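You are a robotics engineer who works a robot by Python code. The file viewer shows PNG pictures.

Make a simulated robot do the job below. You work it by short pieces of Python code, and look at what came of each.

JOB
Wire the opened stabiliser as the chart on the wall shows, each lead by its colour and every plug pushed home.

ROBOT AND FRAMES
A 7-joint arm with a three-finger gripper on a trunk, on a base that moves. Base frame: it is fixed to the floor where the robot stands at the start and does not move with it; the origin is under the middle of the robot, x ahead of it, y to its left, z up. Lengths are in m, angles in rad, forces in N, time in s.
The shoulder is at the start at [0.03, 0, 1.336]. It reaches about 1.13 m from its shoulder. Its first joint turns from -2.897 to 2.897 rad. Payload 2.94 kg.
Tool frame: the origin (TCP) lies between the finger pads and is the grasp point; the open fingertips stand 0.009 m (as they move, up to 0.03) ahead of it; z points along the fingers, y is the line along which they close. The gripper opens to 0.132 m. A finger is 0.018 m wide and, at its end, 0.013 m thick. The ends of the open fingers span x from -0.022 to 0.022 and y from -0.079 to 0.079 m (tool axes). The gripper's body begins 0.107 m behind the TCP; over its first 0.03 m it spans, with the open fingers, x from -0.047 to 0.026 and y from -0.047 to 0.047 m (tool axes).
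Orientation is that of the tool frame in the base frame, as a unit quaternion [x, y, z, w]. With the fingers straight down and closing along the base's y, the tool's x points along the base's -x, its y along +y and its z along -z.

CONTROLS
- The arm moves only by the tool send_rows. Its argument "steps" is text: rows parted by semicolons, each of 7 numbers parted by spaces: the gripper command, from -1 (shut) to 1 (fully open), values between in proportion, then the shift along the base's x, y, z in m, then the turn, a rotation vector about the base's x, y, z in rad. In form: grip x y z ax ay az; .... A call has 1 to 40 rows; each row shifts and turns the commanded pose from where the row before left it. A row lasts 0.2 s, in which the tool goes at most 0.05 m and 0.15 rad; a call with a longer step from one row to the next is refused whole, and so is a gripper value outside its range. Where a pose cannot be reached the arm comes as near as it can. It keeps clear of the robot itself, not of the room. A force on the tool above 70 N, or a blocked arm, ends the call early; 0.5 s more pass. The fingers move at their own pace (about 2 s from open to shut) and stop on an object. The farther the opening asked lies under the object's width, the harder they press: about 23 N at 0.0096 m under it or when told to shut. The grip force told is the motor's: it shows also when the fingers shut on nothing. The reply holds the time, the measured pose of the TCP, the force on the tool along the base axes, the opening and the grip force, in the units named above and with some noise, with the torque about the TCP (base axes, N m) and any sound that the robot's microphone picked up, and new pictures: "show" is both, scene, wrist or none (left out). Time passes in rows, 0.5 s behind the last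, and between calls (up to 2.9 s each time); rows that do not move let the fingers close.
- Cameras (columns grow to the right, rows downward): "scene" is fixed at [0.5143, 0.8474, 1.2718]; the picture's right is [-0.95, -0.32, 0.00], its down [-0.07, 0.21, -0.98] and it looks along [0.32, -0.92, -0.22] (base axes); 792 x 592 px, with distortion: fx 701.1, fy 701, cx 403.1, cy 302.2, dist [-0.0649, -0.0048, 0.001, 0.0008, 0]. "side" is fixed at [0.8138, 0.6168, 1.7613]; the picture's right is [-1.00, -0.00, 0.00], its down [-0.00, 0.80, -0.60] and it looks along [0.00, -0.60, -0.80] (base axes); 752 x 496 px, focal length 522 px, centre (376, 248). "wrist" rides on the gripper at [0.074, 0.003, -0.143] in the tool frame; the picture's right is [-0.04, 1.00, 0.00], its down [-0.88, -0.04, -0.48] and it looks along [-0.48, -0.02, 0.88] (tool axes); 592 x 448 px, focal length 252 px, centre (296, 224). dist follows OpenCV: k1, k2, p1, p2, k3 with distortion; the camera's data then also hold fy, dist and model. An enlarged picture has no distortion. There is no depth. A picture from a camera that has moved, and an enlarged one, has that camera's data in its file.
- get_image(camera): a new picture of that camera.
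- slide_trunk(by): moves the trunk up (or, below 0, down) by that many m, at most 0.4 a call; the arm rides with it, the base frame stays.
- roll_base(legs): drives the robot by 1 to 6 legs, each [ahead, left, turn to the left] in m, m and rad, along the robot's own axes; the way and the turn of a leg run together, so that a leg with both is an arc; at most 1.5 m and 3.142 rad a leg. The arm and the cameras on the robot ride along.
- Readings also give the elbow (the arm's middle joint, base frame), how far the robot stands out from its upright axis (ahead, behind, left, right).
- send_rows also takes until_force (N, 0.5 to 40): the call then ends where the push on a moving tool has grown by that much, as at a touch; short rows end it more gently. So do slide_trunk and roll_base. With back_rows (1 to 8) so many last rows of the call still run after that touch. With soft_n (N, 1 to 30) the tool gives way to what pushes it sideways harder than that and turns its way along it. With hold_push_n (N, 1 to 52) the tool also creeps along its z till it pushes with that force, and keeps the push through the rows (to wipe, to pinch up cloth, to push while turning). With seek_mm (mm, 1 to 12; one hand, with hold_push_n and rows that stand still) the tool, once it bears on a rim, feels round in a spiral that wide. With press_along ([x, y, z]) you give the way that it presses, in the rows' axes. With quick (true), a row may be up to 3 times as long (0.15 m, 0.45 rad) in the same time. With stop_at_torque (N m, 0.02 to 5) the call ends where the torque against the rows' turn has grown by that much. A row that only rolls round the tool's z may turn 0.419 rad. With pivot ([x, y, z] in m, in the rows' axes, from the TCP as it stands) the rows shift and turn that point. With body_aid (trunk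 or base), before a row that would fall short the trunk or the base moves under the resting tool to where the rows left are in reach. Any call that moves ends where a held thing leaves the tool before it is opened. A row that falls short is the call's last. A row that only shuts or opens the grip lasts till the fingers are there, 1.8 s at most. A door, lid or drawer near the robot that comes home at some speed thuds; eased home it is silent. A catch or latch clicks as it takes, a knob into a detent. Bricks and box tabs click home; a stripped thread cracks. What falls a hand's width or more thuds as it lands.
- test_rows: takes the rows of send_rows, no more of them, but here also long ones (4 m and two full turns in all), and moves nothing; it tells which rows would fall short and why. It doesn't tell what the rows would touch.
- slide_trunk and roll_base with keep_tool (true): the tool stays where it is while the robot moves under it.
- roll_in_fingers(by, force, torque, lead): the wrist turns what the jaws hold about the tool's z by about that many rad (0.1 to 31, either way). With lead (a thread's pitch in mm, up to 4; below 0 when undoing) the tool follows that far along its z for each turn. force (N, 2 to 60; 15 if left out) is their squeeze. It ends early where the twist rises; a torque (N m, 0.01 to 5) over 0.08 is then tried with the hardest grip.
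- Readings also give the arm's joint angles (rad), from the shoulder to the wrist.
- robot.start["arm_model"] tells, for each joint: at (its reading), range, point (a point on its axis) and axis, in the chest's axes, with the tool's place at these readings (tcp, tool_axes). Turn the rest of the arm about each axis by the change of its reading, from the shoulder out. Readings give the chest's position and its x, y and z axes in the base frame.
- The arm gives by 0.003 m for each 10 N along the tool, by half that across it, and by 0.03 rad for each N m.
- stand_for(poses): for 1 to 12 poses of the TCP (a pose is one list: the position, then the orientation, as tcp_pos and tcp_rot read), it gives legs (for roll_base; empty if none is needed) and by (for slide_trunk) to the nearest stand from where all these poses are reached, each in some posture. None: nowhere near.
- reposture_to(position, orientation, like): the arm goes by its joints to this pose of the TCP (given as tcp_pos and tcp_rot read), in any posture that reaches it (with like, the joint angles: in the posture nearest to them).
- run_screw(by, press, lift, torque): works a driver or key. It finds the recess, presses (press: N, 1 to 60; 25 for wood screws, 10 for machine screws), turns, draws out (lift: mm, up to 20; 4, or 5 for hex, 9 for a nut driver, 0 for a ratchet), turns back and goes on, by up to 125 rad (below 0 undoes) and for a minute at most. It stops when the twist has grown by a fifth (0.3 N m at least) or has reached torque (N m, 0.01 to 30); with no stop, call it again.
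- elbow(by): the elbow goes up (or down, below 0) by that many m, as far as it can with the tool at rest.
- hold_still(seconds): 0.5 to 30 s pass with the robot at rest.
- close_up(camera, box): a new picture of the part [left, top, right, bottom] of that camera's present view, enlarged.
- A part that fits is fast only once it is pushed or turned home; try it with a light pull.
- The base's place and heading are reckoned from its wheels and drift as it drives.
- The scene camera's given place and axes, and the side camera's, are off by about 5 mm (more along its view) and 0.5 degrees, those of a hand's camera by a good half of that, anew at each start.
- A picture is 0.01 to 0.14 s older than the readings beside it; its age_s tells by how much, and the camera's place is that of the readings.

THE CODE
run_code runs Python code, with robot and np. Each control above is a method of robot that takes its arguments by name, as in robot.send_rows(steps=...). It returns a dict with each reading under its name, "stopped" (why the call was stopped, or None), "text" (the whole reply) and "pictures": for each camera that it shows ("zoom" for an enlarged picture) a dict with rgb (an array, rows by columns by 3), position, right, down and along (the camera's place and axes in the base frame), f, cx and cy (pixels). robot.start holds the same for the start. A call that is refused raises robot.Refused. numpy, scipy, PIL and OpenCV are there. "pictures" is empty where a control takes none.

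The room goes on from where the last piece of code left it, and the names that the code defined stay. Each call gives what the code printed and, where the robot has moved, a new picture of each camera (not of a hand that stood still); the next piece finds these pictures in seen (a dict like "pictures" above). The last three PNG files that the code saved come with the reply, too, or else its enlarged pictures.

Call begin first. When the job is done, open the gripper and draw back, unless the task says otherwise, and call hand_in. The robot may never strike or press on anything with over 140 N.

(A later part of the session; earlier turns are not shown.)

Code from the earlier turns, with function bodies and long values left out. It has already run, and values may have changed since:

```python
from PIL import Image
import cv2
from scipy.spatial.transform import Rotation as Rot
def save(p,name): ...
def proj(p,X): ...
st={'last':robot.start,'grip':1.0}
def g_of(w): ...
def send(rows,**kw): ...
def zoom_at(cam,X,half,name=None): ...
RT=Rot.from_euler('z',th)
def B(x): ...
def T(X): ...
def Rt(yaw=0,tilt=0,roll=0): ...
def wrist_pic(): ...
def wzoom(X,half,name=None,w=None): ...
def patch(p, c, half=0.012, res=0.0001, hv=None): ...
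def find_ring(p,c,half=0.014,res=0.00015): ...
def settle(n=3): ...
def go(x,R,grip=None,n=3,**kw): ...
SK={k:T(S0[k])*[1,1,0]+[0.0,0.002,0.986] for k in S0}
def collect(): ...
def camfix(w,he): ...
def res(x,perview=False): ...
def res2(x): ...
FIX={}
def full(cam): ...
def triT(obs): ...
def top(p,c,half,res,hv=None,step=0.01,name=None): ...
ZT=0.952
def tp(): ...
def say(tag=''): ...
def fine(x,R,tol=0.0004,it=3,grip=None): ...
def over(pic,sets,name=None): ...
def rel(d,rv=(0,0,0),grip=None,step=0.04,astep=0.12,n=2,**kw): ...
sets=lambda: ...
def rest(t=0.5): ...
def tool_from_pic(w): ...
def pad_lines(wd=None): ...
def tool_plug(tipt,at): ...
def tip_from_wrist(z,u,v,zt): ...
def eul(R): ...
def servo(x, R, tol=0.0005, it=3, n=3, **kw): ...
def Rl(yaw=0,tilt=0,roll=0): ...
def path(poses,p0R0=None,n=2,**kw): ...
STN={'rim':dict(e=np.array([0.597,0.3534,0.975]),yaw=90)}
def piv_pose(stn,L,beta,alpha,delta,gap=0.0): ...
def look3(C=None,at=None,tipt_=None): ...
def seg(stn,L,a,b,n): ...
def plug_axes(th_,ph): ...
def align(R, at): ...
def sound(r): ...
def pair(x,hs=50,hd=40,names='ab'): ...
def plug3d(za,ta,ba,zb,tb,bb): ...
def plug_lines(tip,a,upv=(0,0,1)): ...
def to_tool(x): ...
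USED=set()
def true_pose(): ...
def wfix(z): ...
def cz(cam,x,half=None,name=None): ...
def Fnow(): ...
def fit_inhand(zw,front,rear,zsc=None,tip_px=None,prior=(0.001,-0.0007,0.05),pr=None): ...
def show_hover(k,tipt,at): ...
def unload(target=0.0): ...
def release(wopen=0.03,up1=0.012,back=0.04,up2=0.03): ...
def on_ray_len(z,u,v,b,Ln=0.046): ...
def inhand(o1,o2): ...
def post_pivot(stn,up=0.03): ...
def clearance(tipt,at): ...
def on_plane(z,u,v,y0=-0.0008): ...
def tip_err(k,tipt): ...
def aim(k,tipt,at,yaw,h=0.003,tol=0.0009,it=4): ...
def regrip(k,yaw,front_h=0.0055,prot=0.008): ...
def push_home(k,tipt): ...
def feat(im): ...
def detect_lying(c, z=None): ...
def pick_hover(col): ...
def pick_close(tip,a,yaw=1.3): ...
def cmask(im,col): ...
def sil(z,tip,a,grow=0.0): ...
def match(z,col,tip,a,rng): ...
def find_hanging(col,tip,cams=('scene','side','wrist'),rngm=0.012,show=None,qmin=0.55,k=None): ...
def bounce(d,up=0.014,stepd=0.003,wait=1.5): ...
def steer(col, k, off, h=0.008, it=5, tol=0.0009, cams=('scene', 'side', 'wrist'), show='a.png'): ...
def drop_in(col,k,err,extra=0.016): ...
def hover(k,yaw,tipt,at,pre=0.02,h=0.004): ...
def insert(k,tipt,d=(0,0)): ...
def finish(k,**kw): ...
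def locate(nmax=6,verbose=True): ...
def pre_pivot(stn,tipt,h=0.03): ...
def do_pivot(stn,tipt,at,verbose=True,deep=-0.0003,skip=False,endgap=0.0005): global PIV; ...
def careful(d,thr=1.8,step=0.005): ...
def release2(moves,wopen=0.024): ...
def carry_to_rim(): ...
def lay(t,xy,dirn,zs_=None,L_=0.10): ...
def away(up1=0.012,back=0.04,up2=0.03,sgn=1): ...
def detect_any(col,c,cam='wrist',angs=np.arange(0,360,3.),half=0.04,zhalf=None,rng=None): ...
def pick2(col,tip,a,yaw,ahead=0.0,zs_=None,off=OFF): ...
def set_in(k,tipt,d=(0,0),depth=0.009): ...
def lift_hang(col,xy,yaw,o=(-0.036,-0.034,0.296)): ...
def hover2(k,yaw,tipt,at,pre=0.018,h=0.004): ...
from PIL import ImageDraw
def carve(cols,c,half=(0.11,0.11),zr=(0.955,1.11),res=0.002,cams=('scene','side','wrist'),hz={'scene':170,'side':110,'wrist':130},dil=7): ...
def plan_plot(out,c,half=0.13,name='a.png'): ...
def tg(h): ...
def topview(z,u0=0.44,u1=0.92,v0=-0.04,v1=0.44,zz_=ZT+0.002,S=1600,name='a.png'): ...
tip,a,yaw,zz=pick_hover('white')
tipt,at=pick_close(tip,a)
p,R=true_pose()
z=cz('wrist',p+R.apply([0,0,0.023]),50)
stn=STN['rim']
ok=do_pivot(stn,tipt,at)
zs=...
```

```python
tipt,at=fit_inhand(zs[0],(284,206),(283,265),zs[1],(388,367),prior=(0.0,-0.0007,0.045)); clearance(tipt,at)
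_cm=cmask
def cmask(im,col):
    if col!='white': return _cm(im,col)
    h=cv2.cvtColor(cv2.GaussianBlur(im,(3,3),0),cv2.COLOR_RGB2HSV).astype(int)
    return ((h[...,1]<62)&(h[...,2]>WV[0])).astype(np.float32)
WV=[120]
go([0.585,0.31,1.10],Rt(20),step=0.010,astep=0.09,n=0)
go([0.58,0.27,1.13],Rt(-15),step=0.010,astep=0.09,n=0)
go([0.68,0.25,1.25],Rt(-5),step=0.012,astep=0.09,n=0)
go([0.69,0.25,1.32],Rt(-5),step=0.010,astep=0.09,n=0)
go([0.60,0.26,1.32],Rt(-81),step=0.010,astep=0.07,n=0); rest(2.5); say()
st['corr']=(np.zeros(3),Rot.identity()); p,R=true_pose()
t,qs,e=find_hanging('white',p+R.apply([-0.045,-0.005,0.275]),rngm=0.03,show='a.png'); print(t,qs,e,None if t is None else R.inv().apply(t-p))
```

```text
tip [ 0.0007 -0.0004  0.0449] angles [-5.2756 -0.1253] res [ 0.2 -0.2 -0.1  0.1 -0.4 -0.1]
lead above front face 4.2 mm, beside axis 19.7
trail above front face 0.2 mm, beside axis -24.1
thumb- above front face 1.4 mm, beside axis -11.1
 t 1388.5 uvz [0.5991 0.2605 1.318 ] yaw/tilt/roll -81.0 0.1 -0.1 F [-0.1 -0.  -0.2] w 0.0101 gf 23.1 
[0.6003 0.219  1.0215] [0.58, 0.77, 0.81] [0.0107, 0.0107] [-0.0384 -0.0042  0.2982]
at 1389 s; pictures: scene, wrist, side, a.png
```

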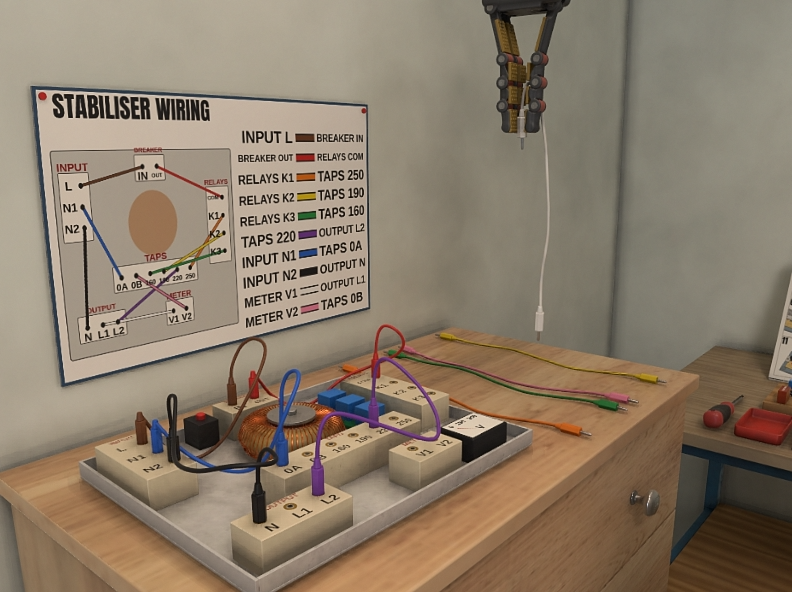

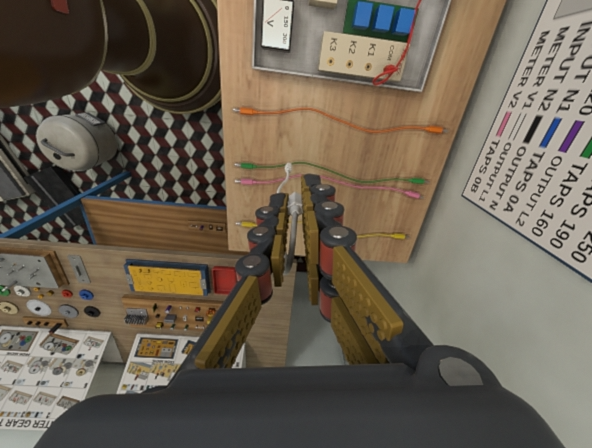

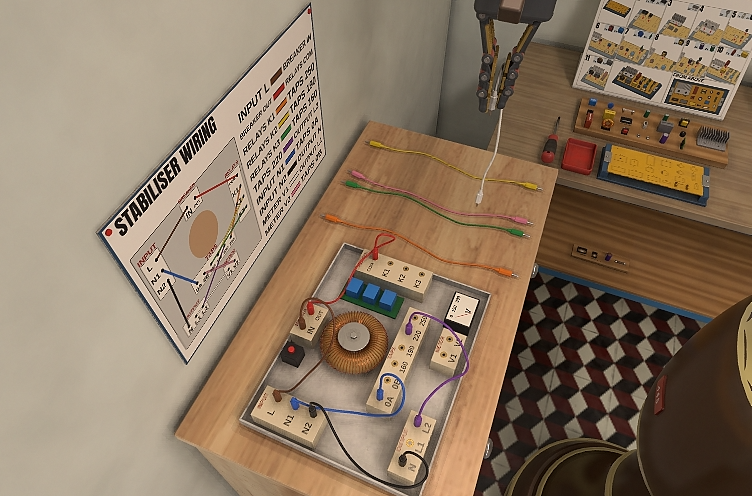

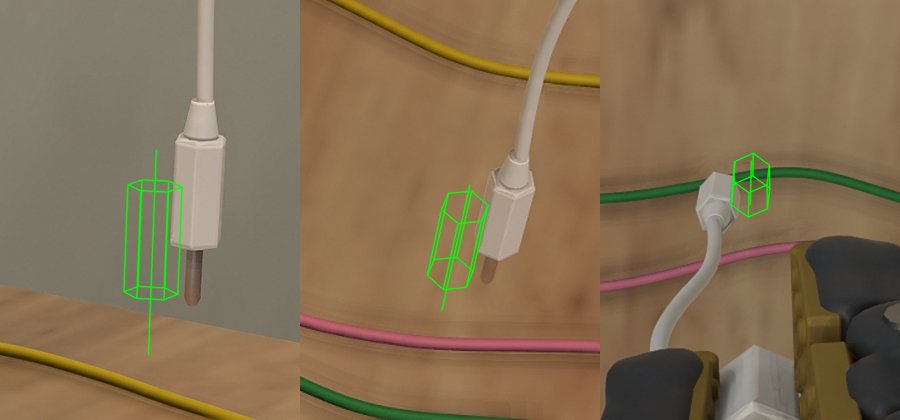

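```python
t,e=triT([(camfix(seen['scene'],FIX['scene']),538.5,341),(camfix(seen['side'],FIX['side']),477.5,206)]); print(t,e,R.inv().apply(t-p))
lay(t,(0.595,0.212),(-0.13,1))
Ri=align(Rl(-82),at)
go(np.array([0.565,0.40,1.05])-Ri.apply(tipt),RT*Ri,step=0.008,astep=0.06,n=0)
go(np.array([0.558,0.445,1.008])-Ri.apply(tipt),RT*Ri,step=0.007,astep=0.06,n=3); say()
st['corr']=(np.zeros(3),Rot.identity()); p,R=locate(); print(p+R.apply(tipt))
cz('scene',np.array([0.556,0.47,1.03]),90,'a.png')
```

```text
[0.591  0.2154 1.0336] [0.0008, 0.0008] [-0.0406 -0.0141  0.2861]
 t 1401.9 uvz [0.5595 0.4427 1.0545] yaw/tilt/roll -82.1 -5.6 -0.3 F [ 0.2  0.2 -0.1] w 0.0101 gf 23.1 
locate 6 d mm [-0.6 -0.7  0.5] rot deg [ 0.04 -0.    0.02] rms 0.15
[0.5566 0.4461 1.0094]
at 1402 s; pictures: scene, wrist, side, a.png
```

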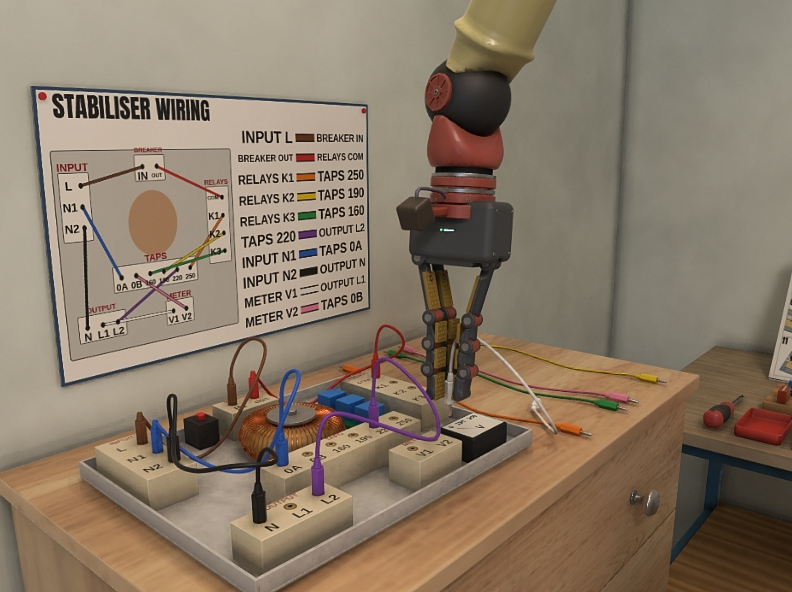

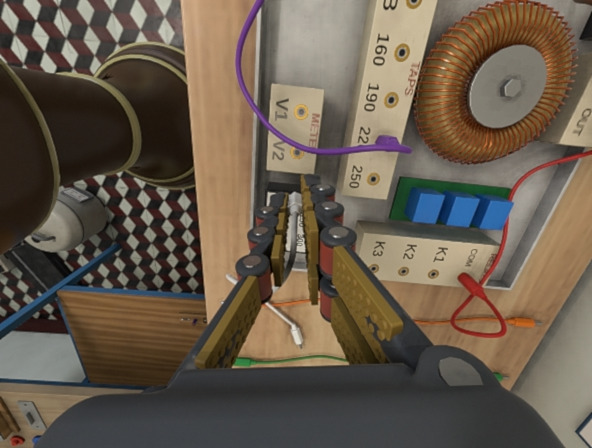

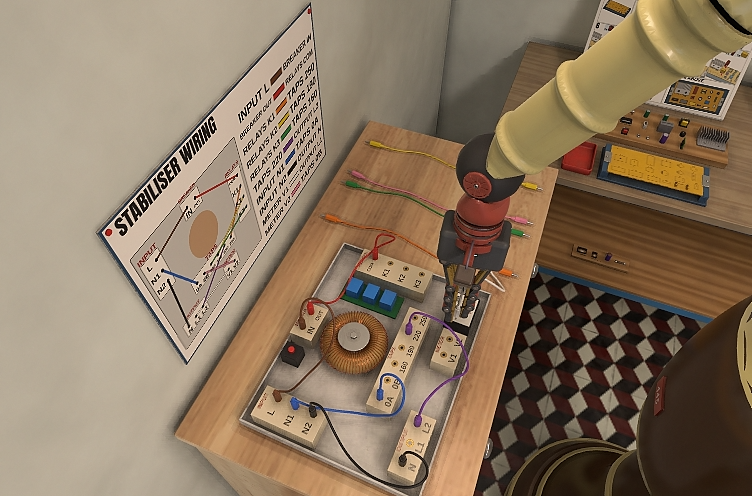

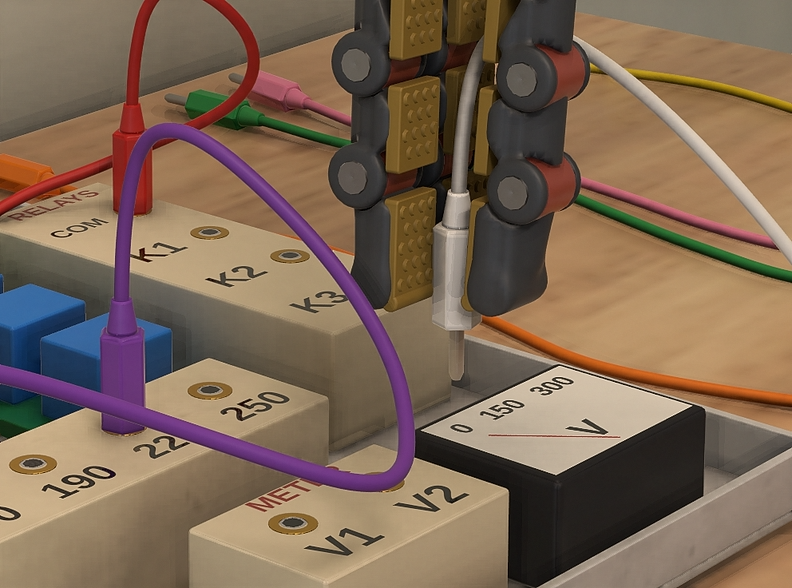

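```python
rel([0,0,-0.008],step=0.004,n=1)
p,R=true_pose(); d=SK['V1']+[0,0,0.007]-(p+R.apply(tipt)); print(d)
r=rel(d,step=0.004,n=0,until_force=2.5); print(r['stopped']); settle(3); say()
locate(); aim('V1',tipt,at,-82,h=0.004); zs=show_hover('V1',tipt,at); cz('scene',np.array([0.556,0.50,1.03]),90,'b.png')
```

```text
[-0.0013  0.0622 -0.0009]
None
 t 1407.4 uvz [0.557  0.5036 1.0447] yaw/tilt/roll -82.1 -5.6 -0.3 F [-0.  -0.3 -0.2] w 0.0101 gf 23.1 
locate 4 d mm [ 0.1 -0.4 -0.7] rot deg [-0.    0.01 -0.03] rms 0.12
tip err mm [-0.   0.3  4.1] F [-0.1 -0.5 -0.5] iters 1
at 1408 s; pictures: scene, wrist, side, a.png, b.png
```

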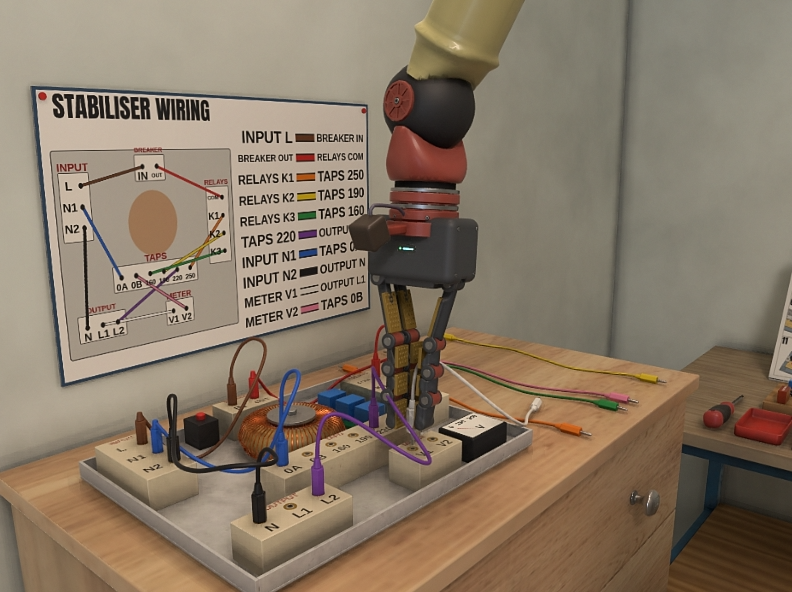

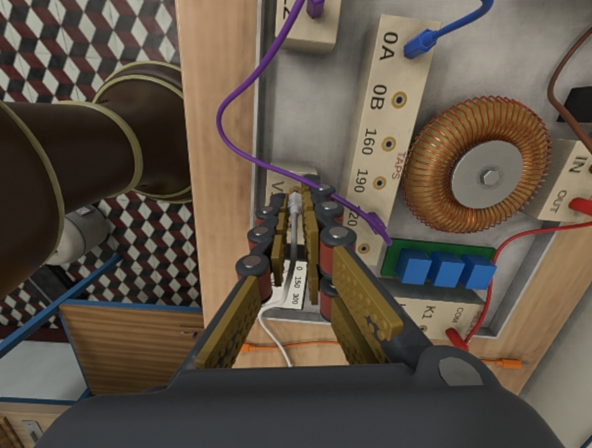

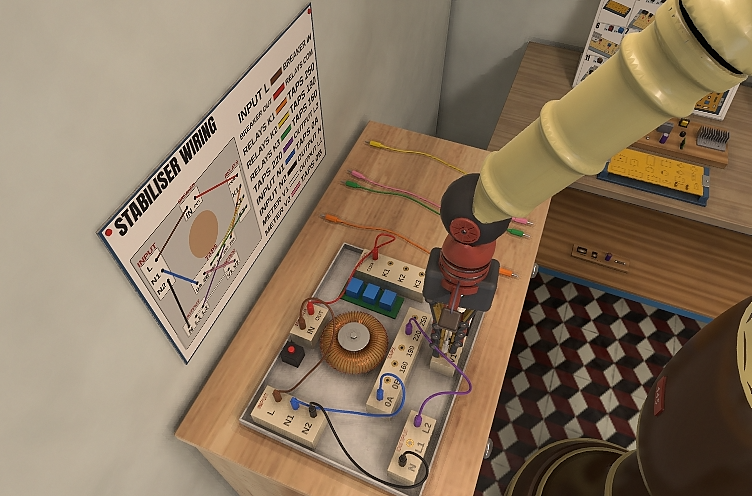

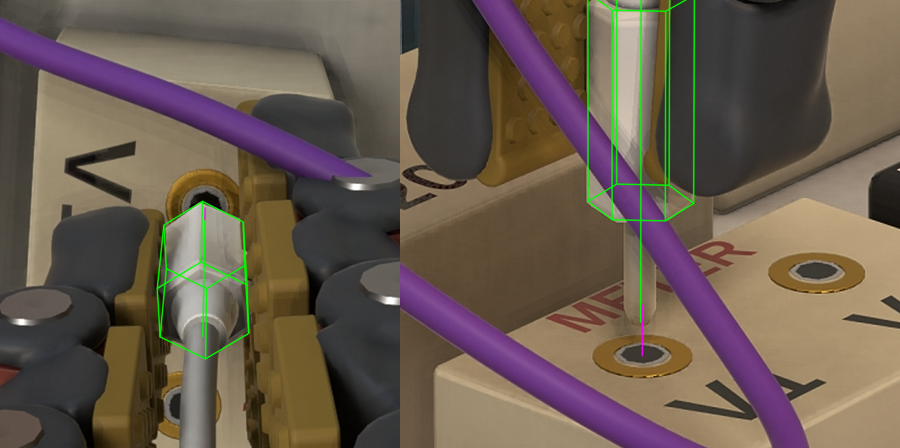

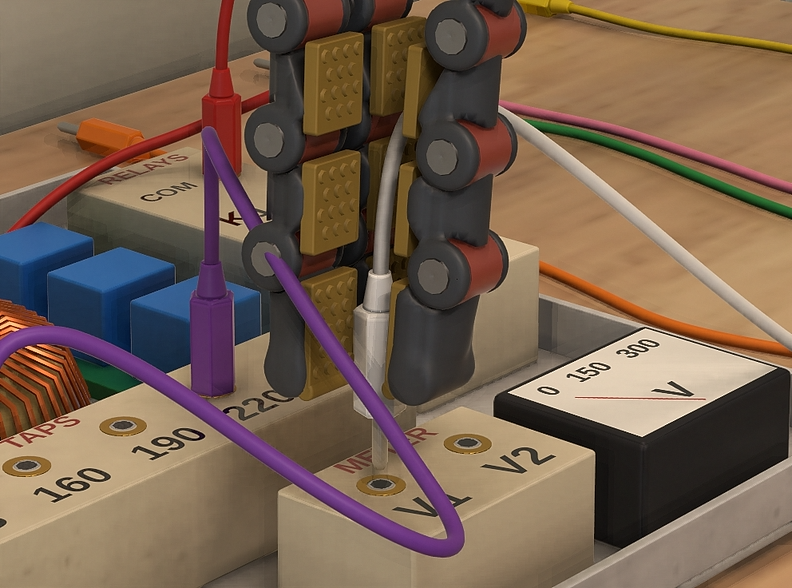

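```python
ok=set_in('V1',tipt)
if ok:
    tipt=regrip('V1',-82,prot=0.009); at=np.array([0,0,1.])
    zs=show_hover('V1',tipt,at); say()
```

```text
entered [-1.8 -0.9 -3. ] [1.1 0.8 3.2]
set in [-0.3  0.1 -7.5] [-0.9  0.7  6.4]
regrip err [ 0.2 -0.4  1.1] [ 0.3 -0.   0. ]
 t 1417.5 uvz [0.5563 0.5078 1.0359] yaw/tilt/roll -81.9 0.2 0.1 F [ 0.3 -0.   0. ] w 0.017 gf 0.2
at 1418 s; pictures: scene, wrist, side, a.png
```

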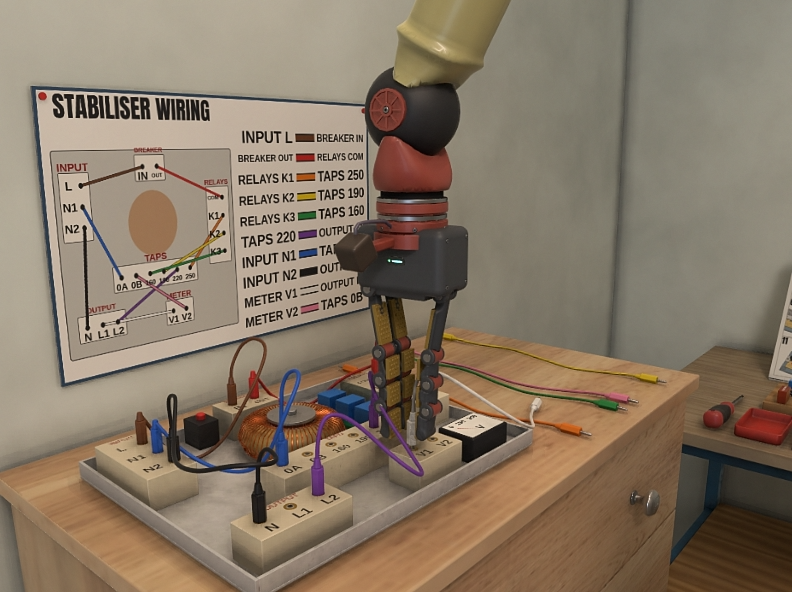

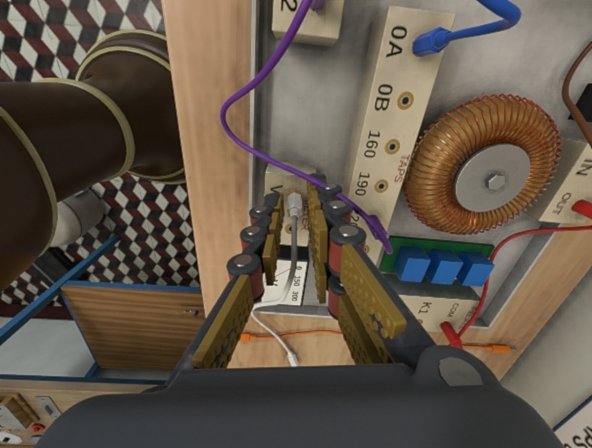

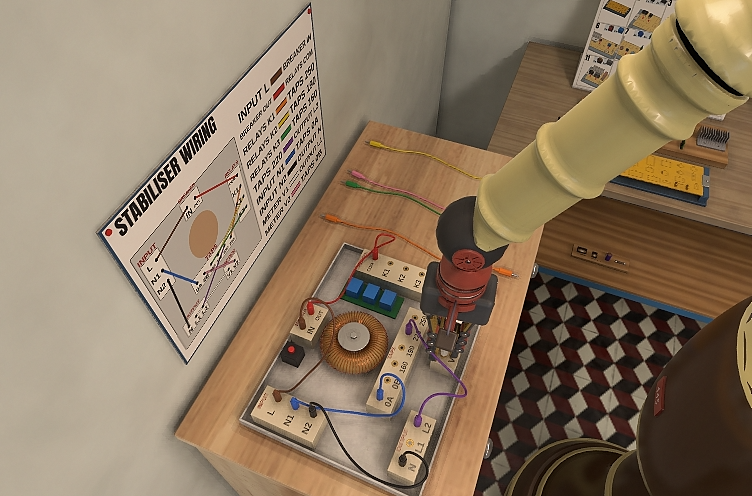

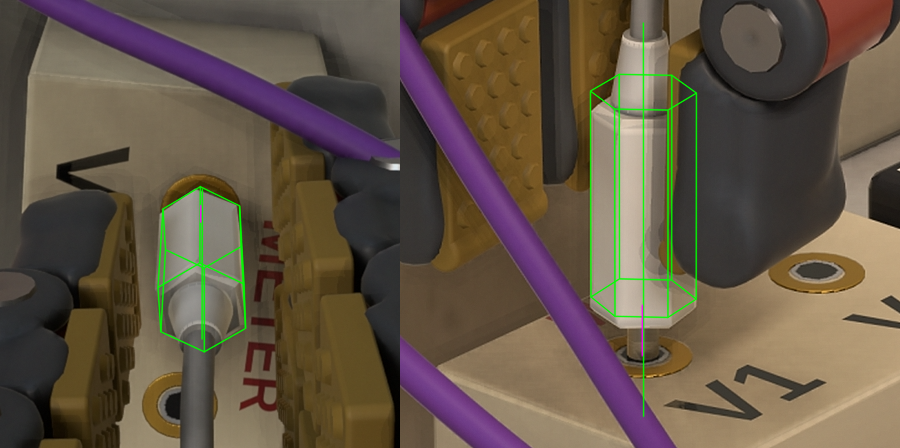

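```python
send([[-1,0,0,0,0,0,0]]*3)
ok=push_home('V1',tipt)
if ok:
    USED.add('V1'); ok=release2(away(0.002,0.014,0.0),wopen=0.02); print(ok)
    if ok:
        ok=careful([0,0,0.03],thr=1.5,step=0.004); print(ok); true_pose(); cz('scene',np.array([0.556,0.50,1.04]),90,'a.png')
```

```text
0.0mm [-3.6  0.7  4.4] | 0.1mm [-5.  -1.7 10.4] | 2.8mm [-3.5 -0.7  7.9] | 3.6mm [-3.7 -0.3  8.8] SNAP | 3.7mm [-4.  -2.7 15.3]
tip now [ -1.6  -1.1 -14. ] ['heard: snap'] None
unloaded F [ 0.  -2.6  0.6] [0.5558 0.5081 1.0309]
released t 1431.1 uvz [0.5528 0.5229 1.0304] yaw/tilt/roll -81.9 0.1 0.1 F [-0.6 -0.2 -0.9] w 0.0201 gf 0.1 
True
True
at 1433 s; pictures: scene, wrist, side, a.png
```

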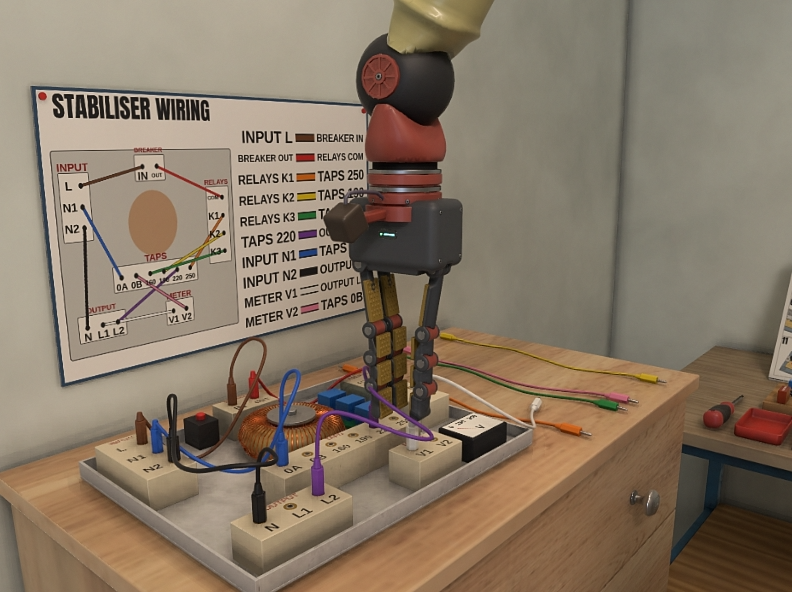

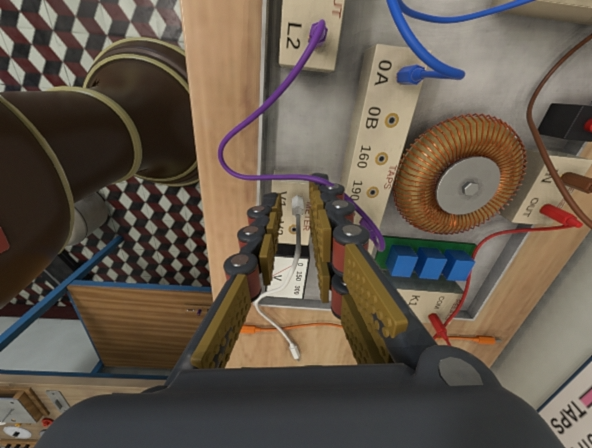

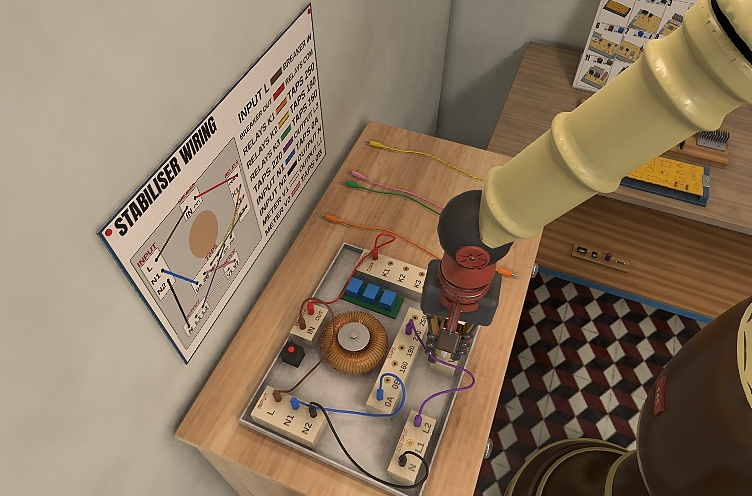

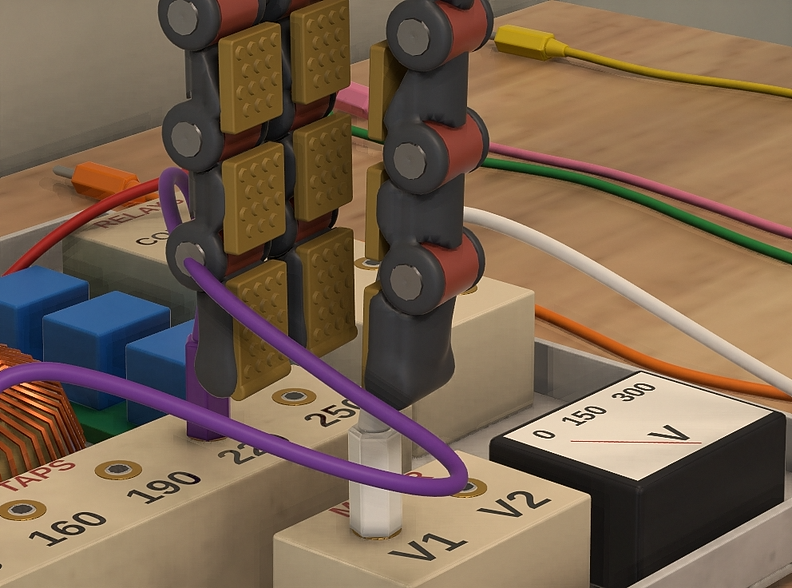

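```python
ok=careful([0,0,0.07],thr=1.5,step=0.004); print(ok); say()
cz('scene',np.array([0.556,0.50,1.06]),110,'a.png')
```

```text
CAUGHT? [-0.7  0.4 -0.7] [0.5539 0.5222 1.1017]
False
 t 1436.1 uvz [0.5539 0.5222 1.1017] yaw/tilt/roll -82.0 -0.1 -0.1 F [-0.7  0.4 -0.7] w 0.0201 gf 0.2 STOP: stopped in row 13: the force on the tool changed by as much as was asked; the commanded pose now lies on the row's line, as far along as the tool got
at 1436 s; pictures: scene, wrist, side, a.png
```

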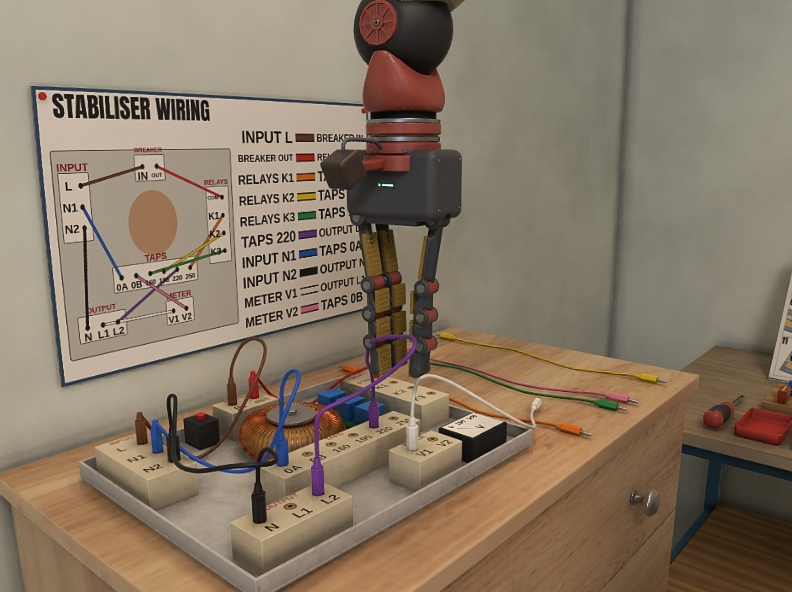

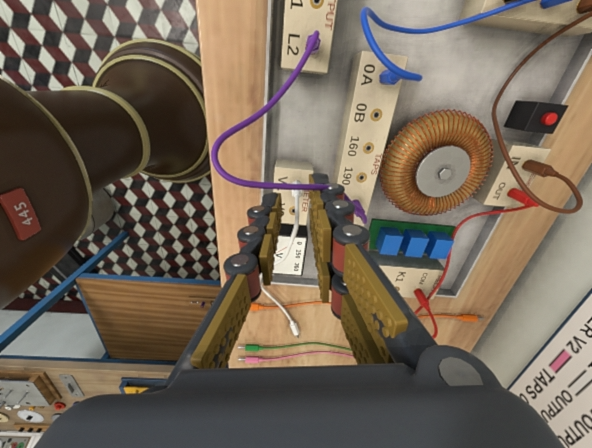

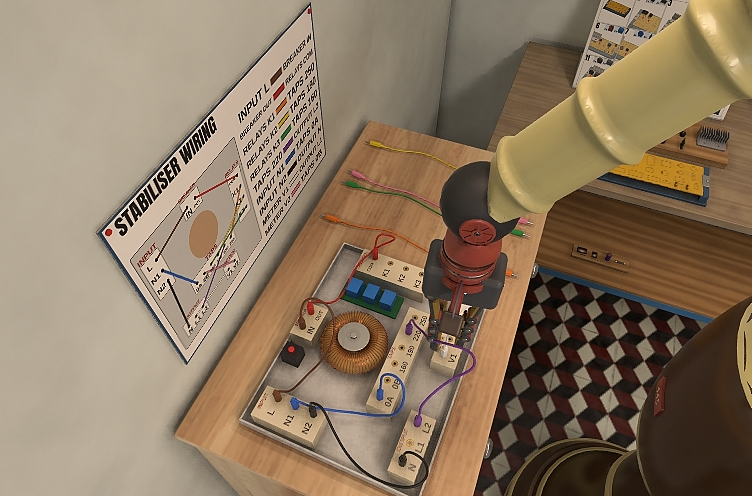

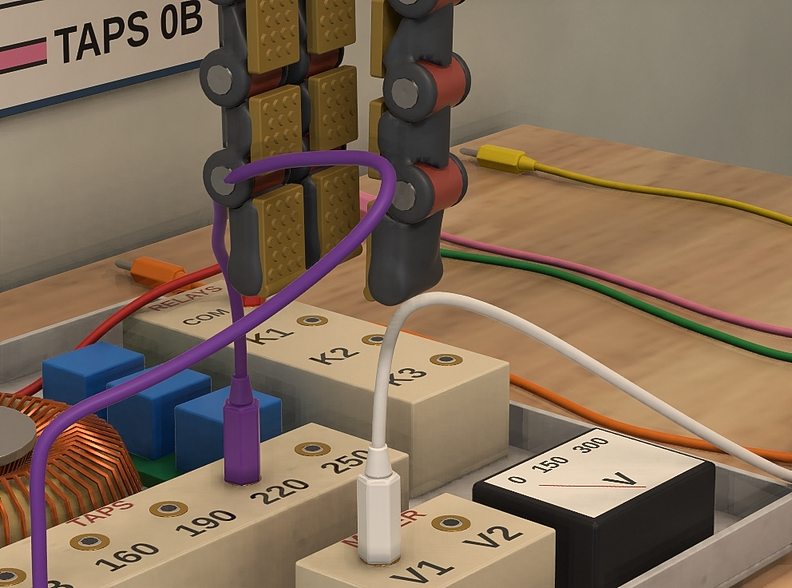

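```python
r=rel([0,0,-0.052],step=0.005,n=0,until_force=2.5); print(r['stopped']); settle(2)
true_pose(); z1=cz('scene',np.array([0.556,0.50,1.05]),100,'a.png')
r=rel([0.002,-0.07,0],step=0.005,n=0,until_force=2.0); print(r['stopped']); settle(2); say()
true_pose(); z1=cz('scene',np.array([0.556,0.48,1.05]),100,'b.png')
```

```text
None
None
 t 1443.2 uvz [0.554  0.4516 1.0502] yaw/tilt/roll -82.0 -0.1 0.1 F [-0.3  0.1 -0.1] w 0.0201 gf 0.1
at 1443 s; pictures: scene, wrist, side, a.png, b.png
```

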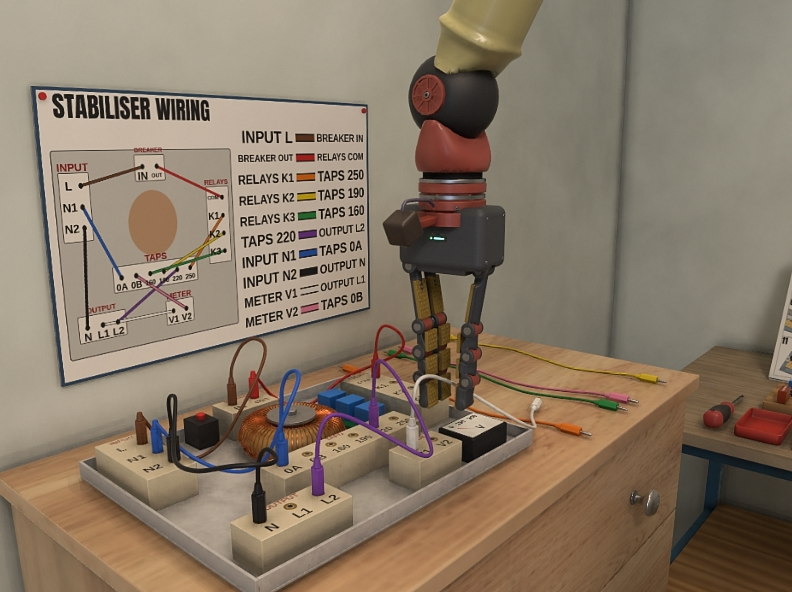

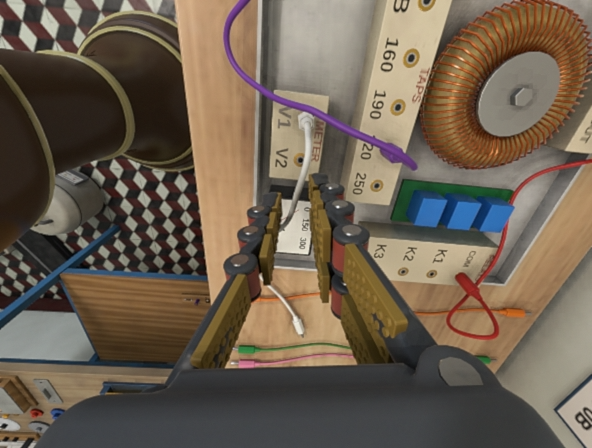

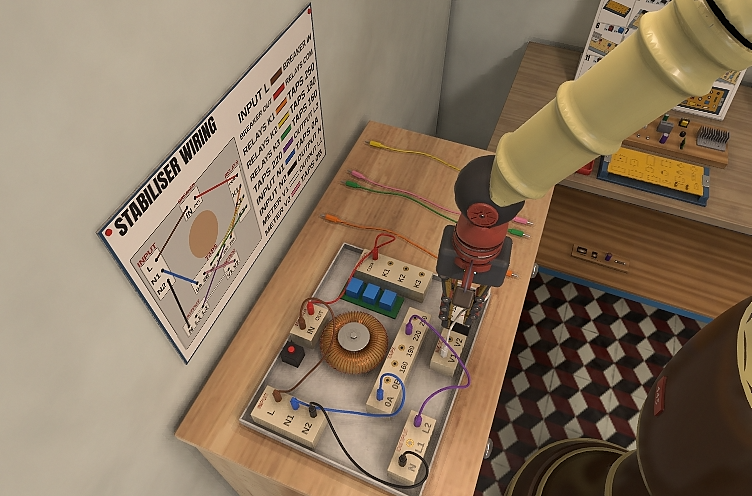

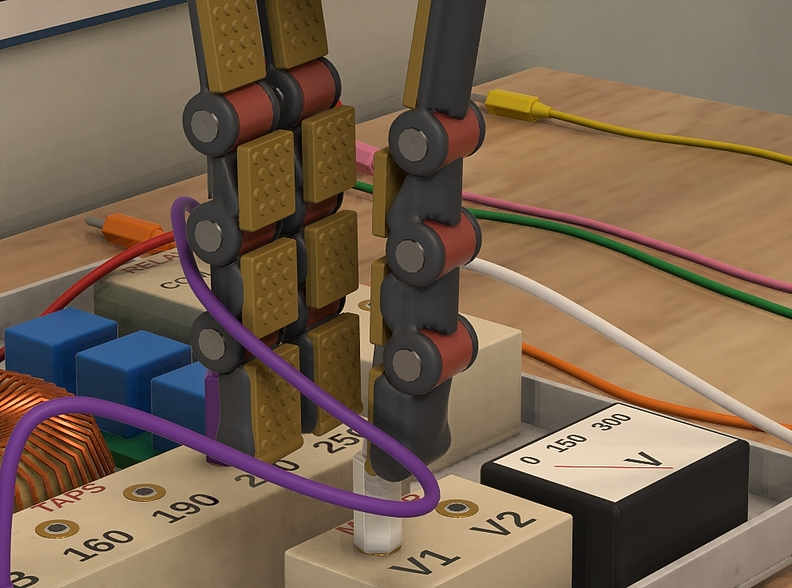

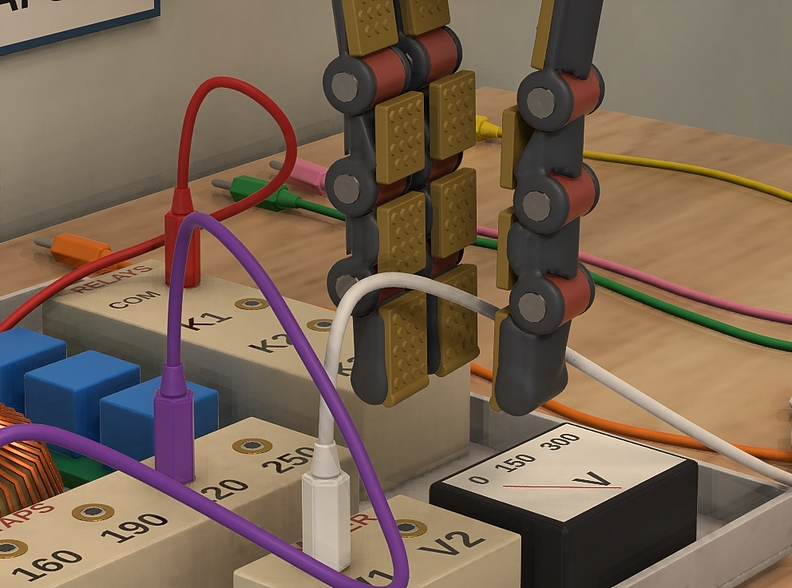

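```python
ok=careful([-0.003,0,0.07],thr=1.5,step=0.004); print(ok)
if ok:
    rel([0,-0.02,0.04],step=0.02,n=0)
    go([0.59,0.30,1.16],Rt(10),step=0.02,astep=0.14,n=0)
    go([0.585,0.26,1.07],Rt(105),step=0.02,astep=0.14,n=3,grip=g_of(0.02)); st['corr']=(np.zeros(3),Rot.identity()); true_pose(); say()
    WV[0]=85
    c=np.array([0.585,0.235,ZT+0.005])
    tip,a,yaw,q,zz=detect_any('white',c,'wrist',np.arange(60,160,3.)); print(tip,a,yaw,q)
    save(over(zz,[(plug_lines(tip,a),(0,255,0))]),'a.png')
    z2=cz('scene',c,60); save(over(z2,[(plug_lines(tip,a),(0,255,0))]),'b.png')
```

```text
True
 t 1455.1 uvz [0.585  0.2575 1.0691] yaw/tilt/roll 105.1 0.2 -0.3 F [ 0.4 -0.1  0.1] w 0.0201 gf 0.1 
[0.5867 0.2166 0.957 ] [ 0.342  -0.9397 -0.    ] 110.0 0.9442604856512141
at 1455 s; pictures: scene, wrist, side, a.png, b.png
```

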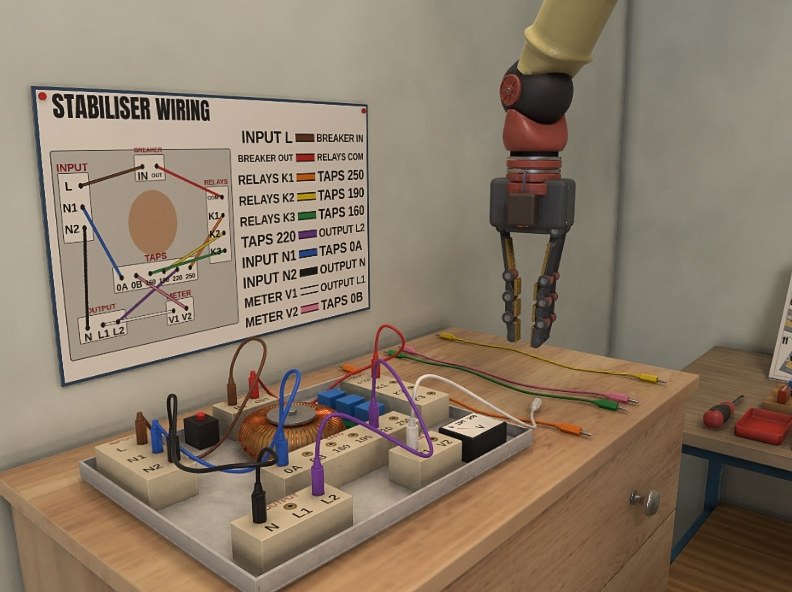

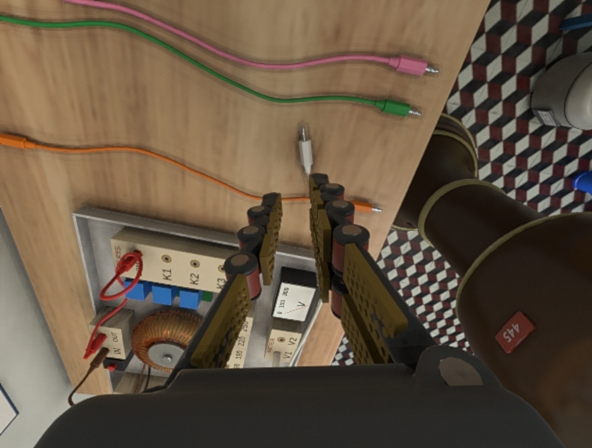

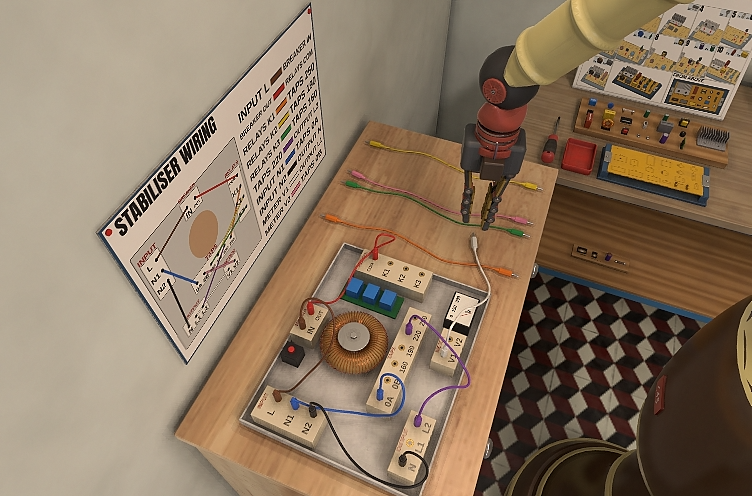

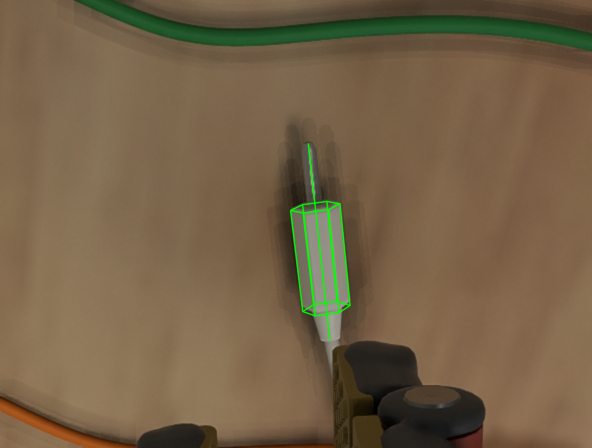

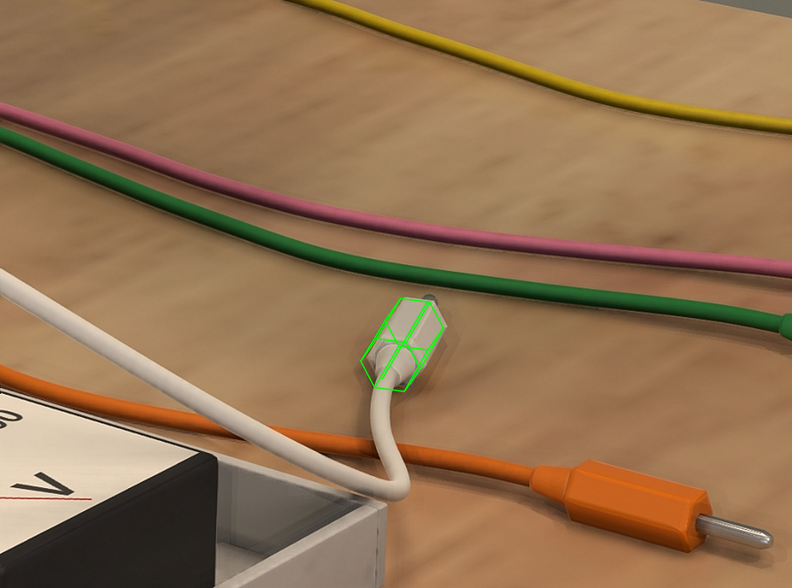

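```python
WV[0]=66
cen=tip-a*0.026
go([cen[0],cen[1],1.02],Rt(yaw),step=0.015,n=2); true_pose()
tipt,at=pick2('white',tip,a,yaw,off=0.0285)
p,R=true_pose(); z=cz('wrist',p+R.apply([0,0,0.023]),50); save(over(z,[(tool_plug(tipt,at),(0,255,0))]),'a.png')
go([0.585,0.27,1.08],Rt(100),step=0.012,n=0)
go([0.597,0.34,1.08],Rt(90),step=0.012,n=0)
stn=STN['rim']; pre_pivot(stn,tipt); say()
```

```text
before closing: tip in tool [ 0.0287 -0.0002  0.0224] yaw 110.0 q 0.56 F [-0.1 -0.3  0.2]
picked t 1466.2 uvz [0.5792 0.2415 1.0038] yaw/tilt/roll 109.8 -0.2 -0.1 F [-0.1 -0.  -0.2] w 0.0115 gf 11.9 
locate 3 d mm [-0.5  0.4  0.4] rot deg [ 0.    0.06 -0.03] rms 0.16
 t 1473.4 uvz [0.5957 0.36   1.0404] yaw/tilt/roll 89.6 48.9 -0.0 F [ 0.2  0.1 -0.1] w 0.0115 gf 11.5
at 1473 s; pictures: scene, wrist, side, a.png
```

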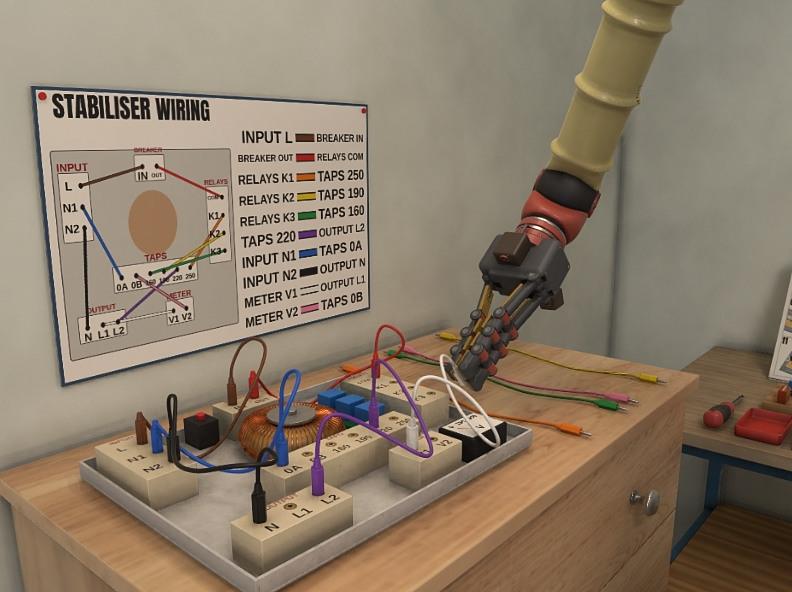

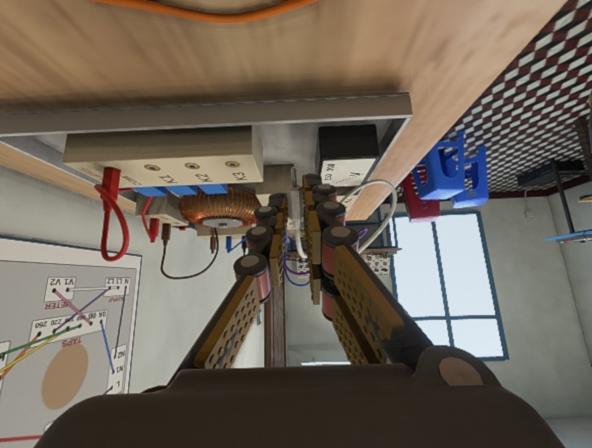

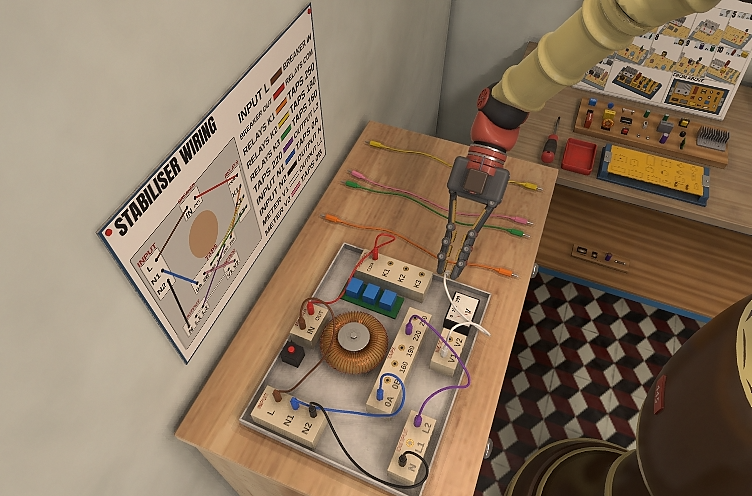

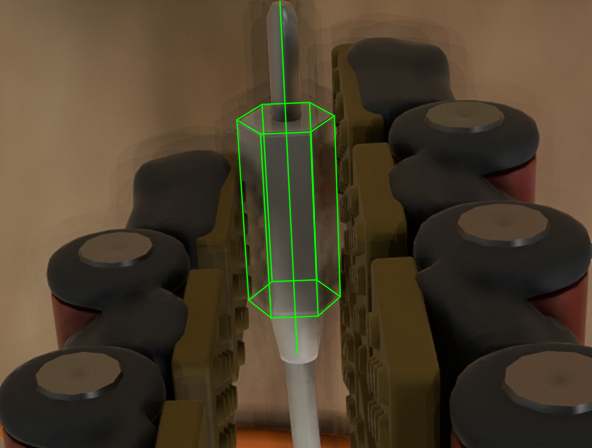

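```python
ok=do_pivot(stn,tipt,at)
if ok: zs=post_pivot(stn)
```

```text
start err [ 0.2  0.7 -0.3] F [ 0.  -0.3 -0.4] | 20: err [-0.2  4.  -0.9] F [ 1.   7.7 -0.6] w 0.0115 | 42: err [ 0.3 -0.   0.5] F [-0.5  2.9 -0.3] w 0.0100 | 66: err [-1.3  2.1 -1.2] F [-0.6  2.6 -0.2] w 0.0100 | 90: err [-0.2 -0.8  0.4] F [ 0.3  0.7 -0.2] w 0.0100
 t 1489.6 uvz [0.5997 0.359  1.0478] yaw/tilt/roll 90.3 -0.3 0.2 F [-0.  -0.  -0.1] w 0.01 gf 22.9 
locate 3 d mm [-1.3 -0.2 -0.1] rot deg [-0.    0.01 -0.02] rms 0.19
at 1490 s; pictures: scene, wrist, side, a.png, b.png
```

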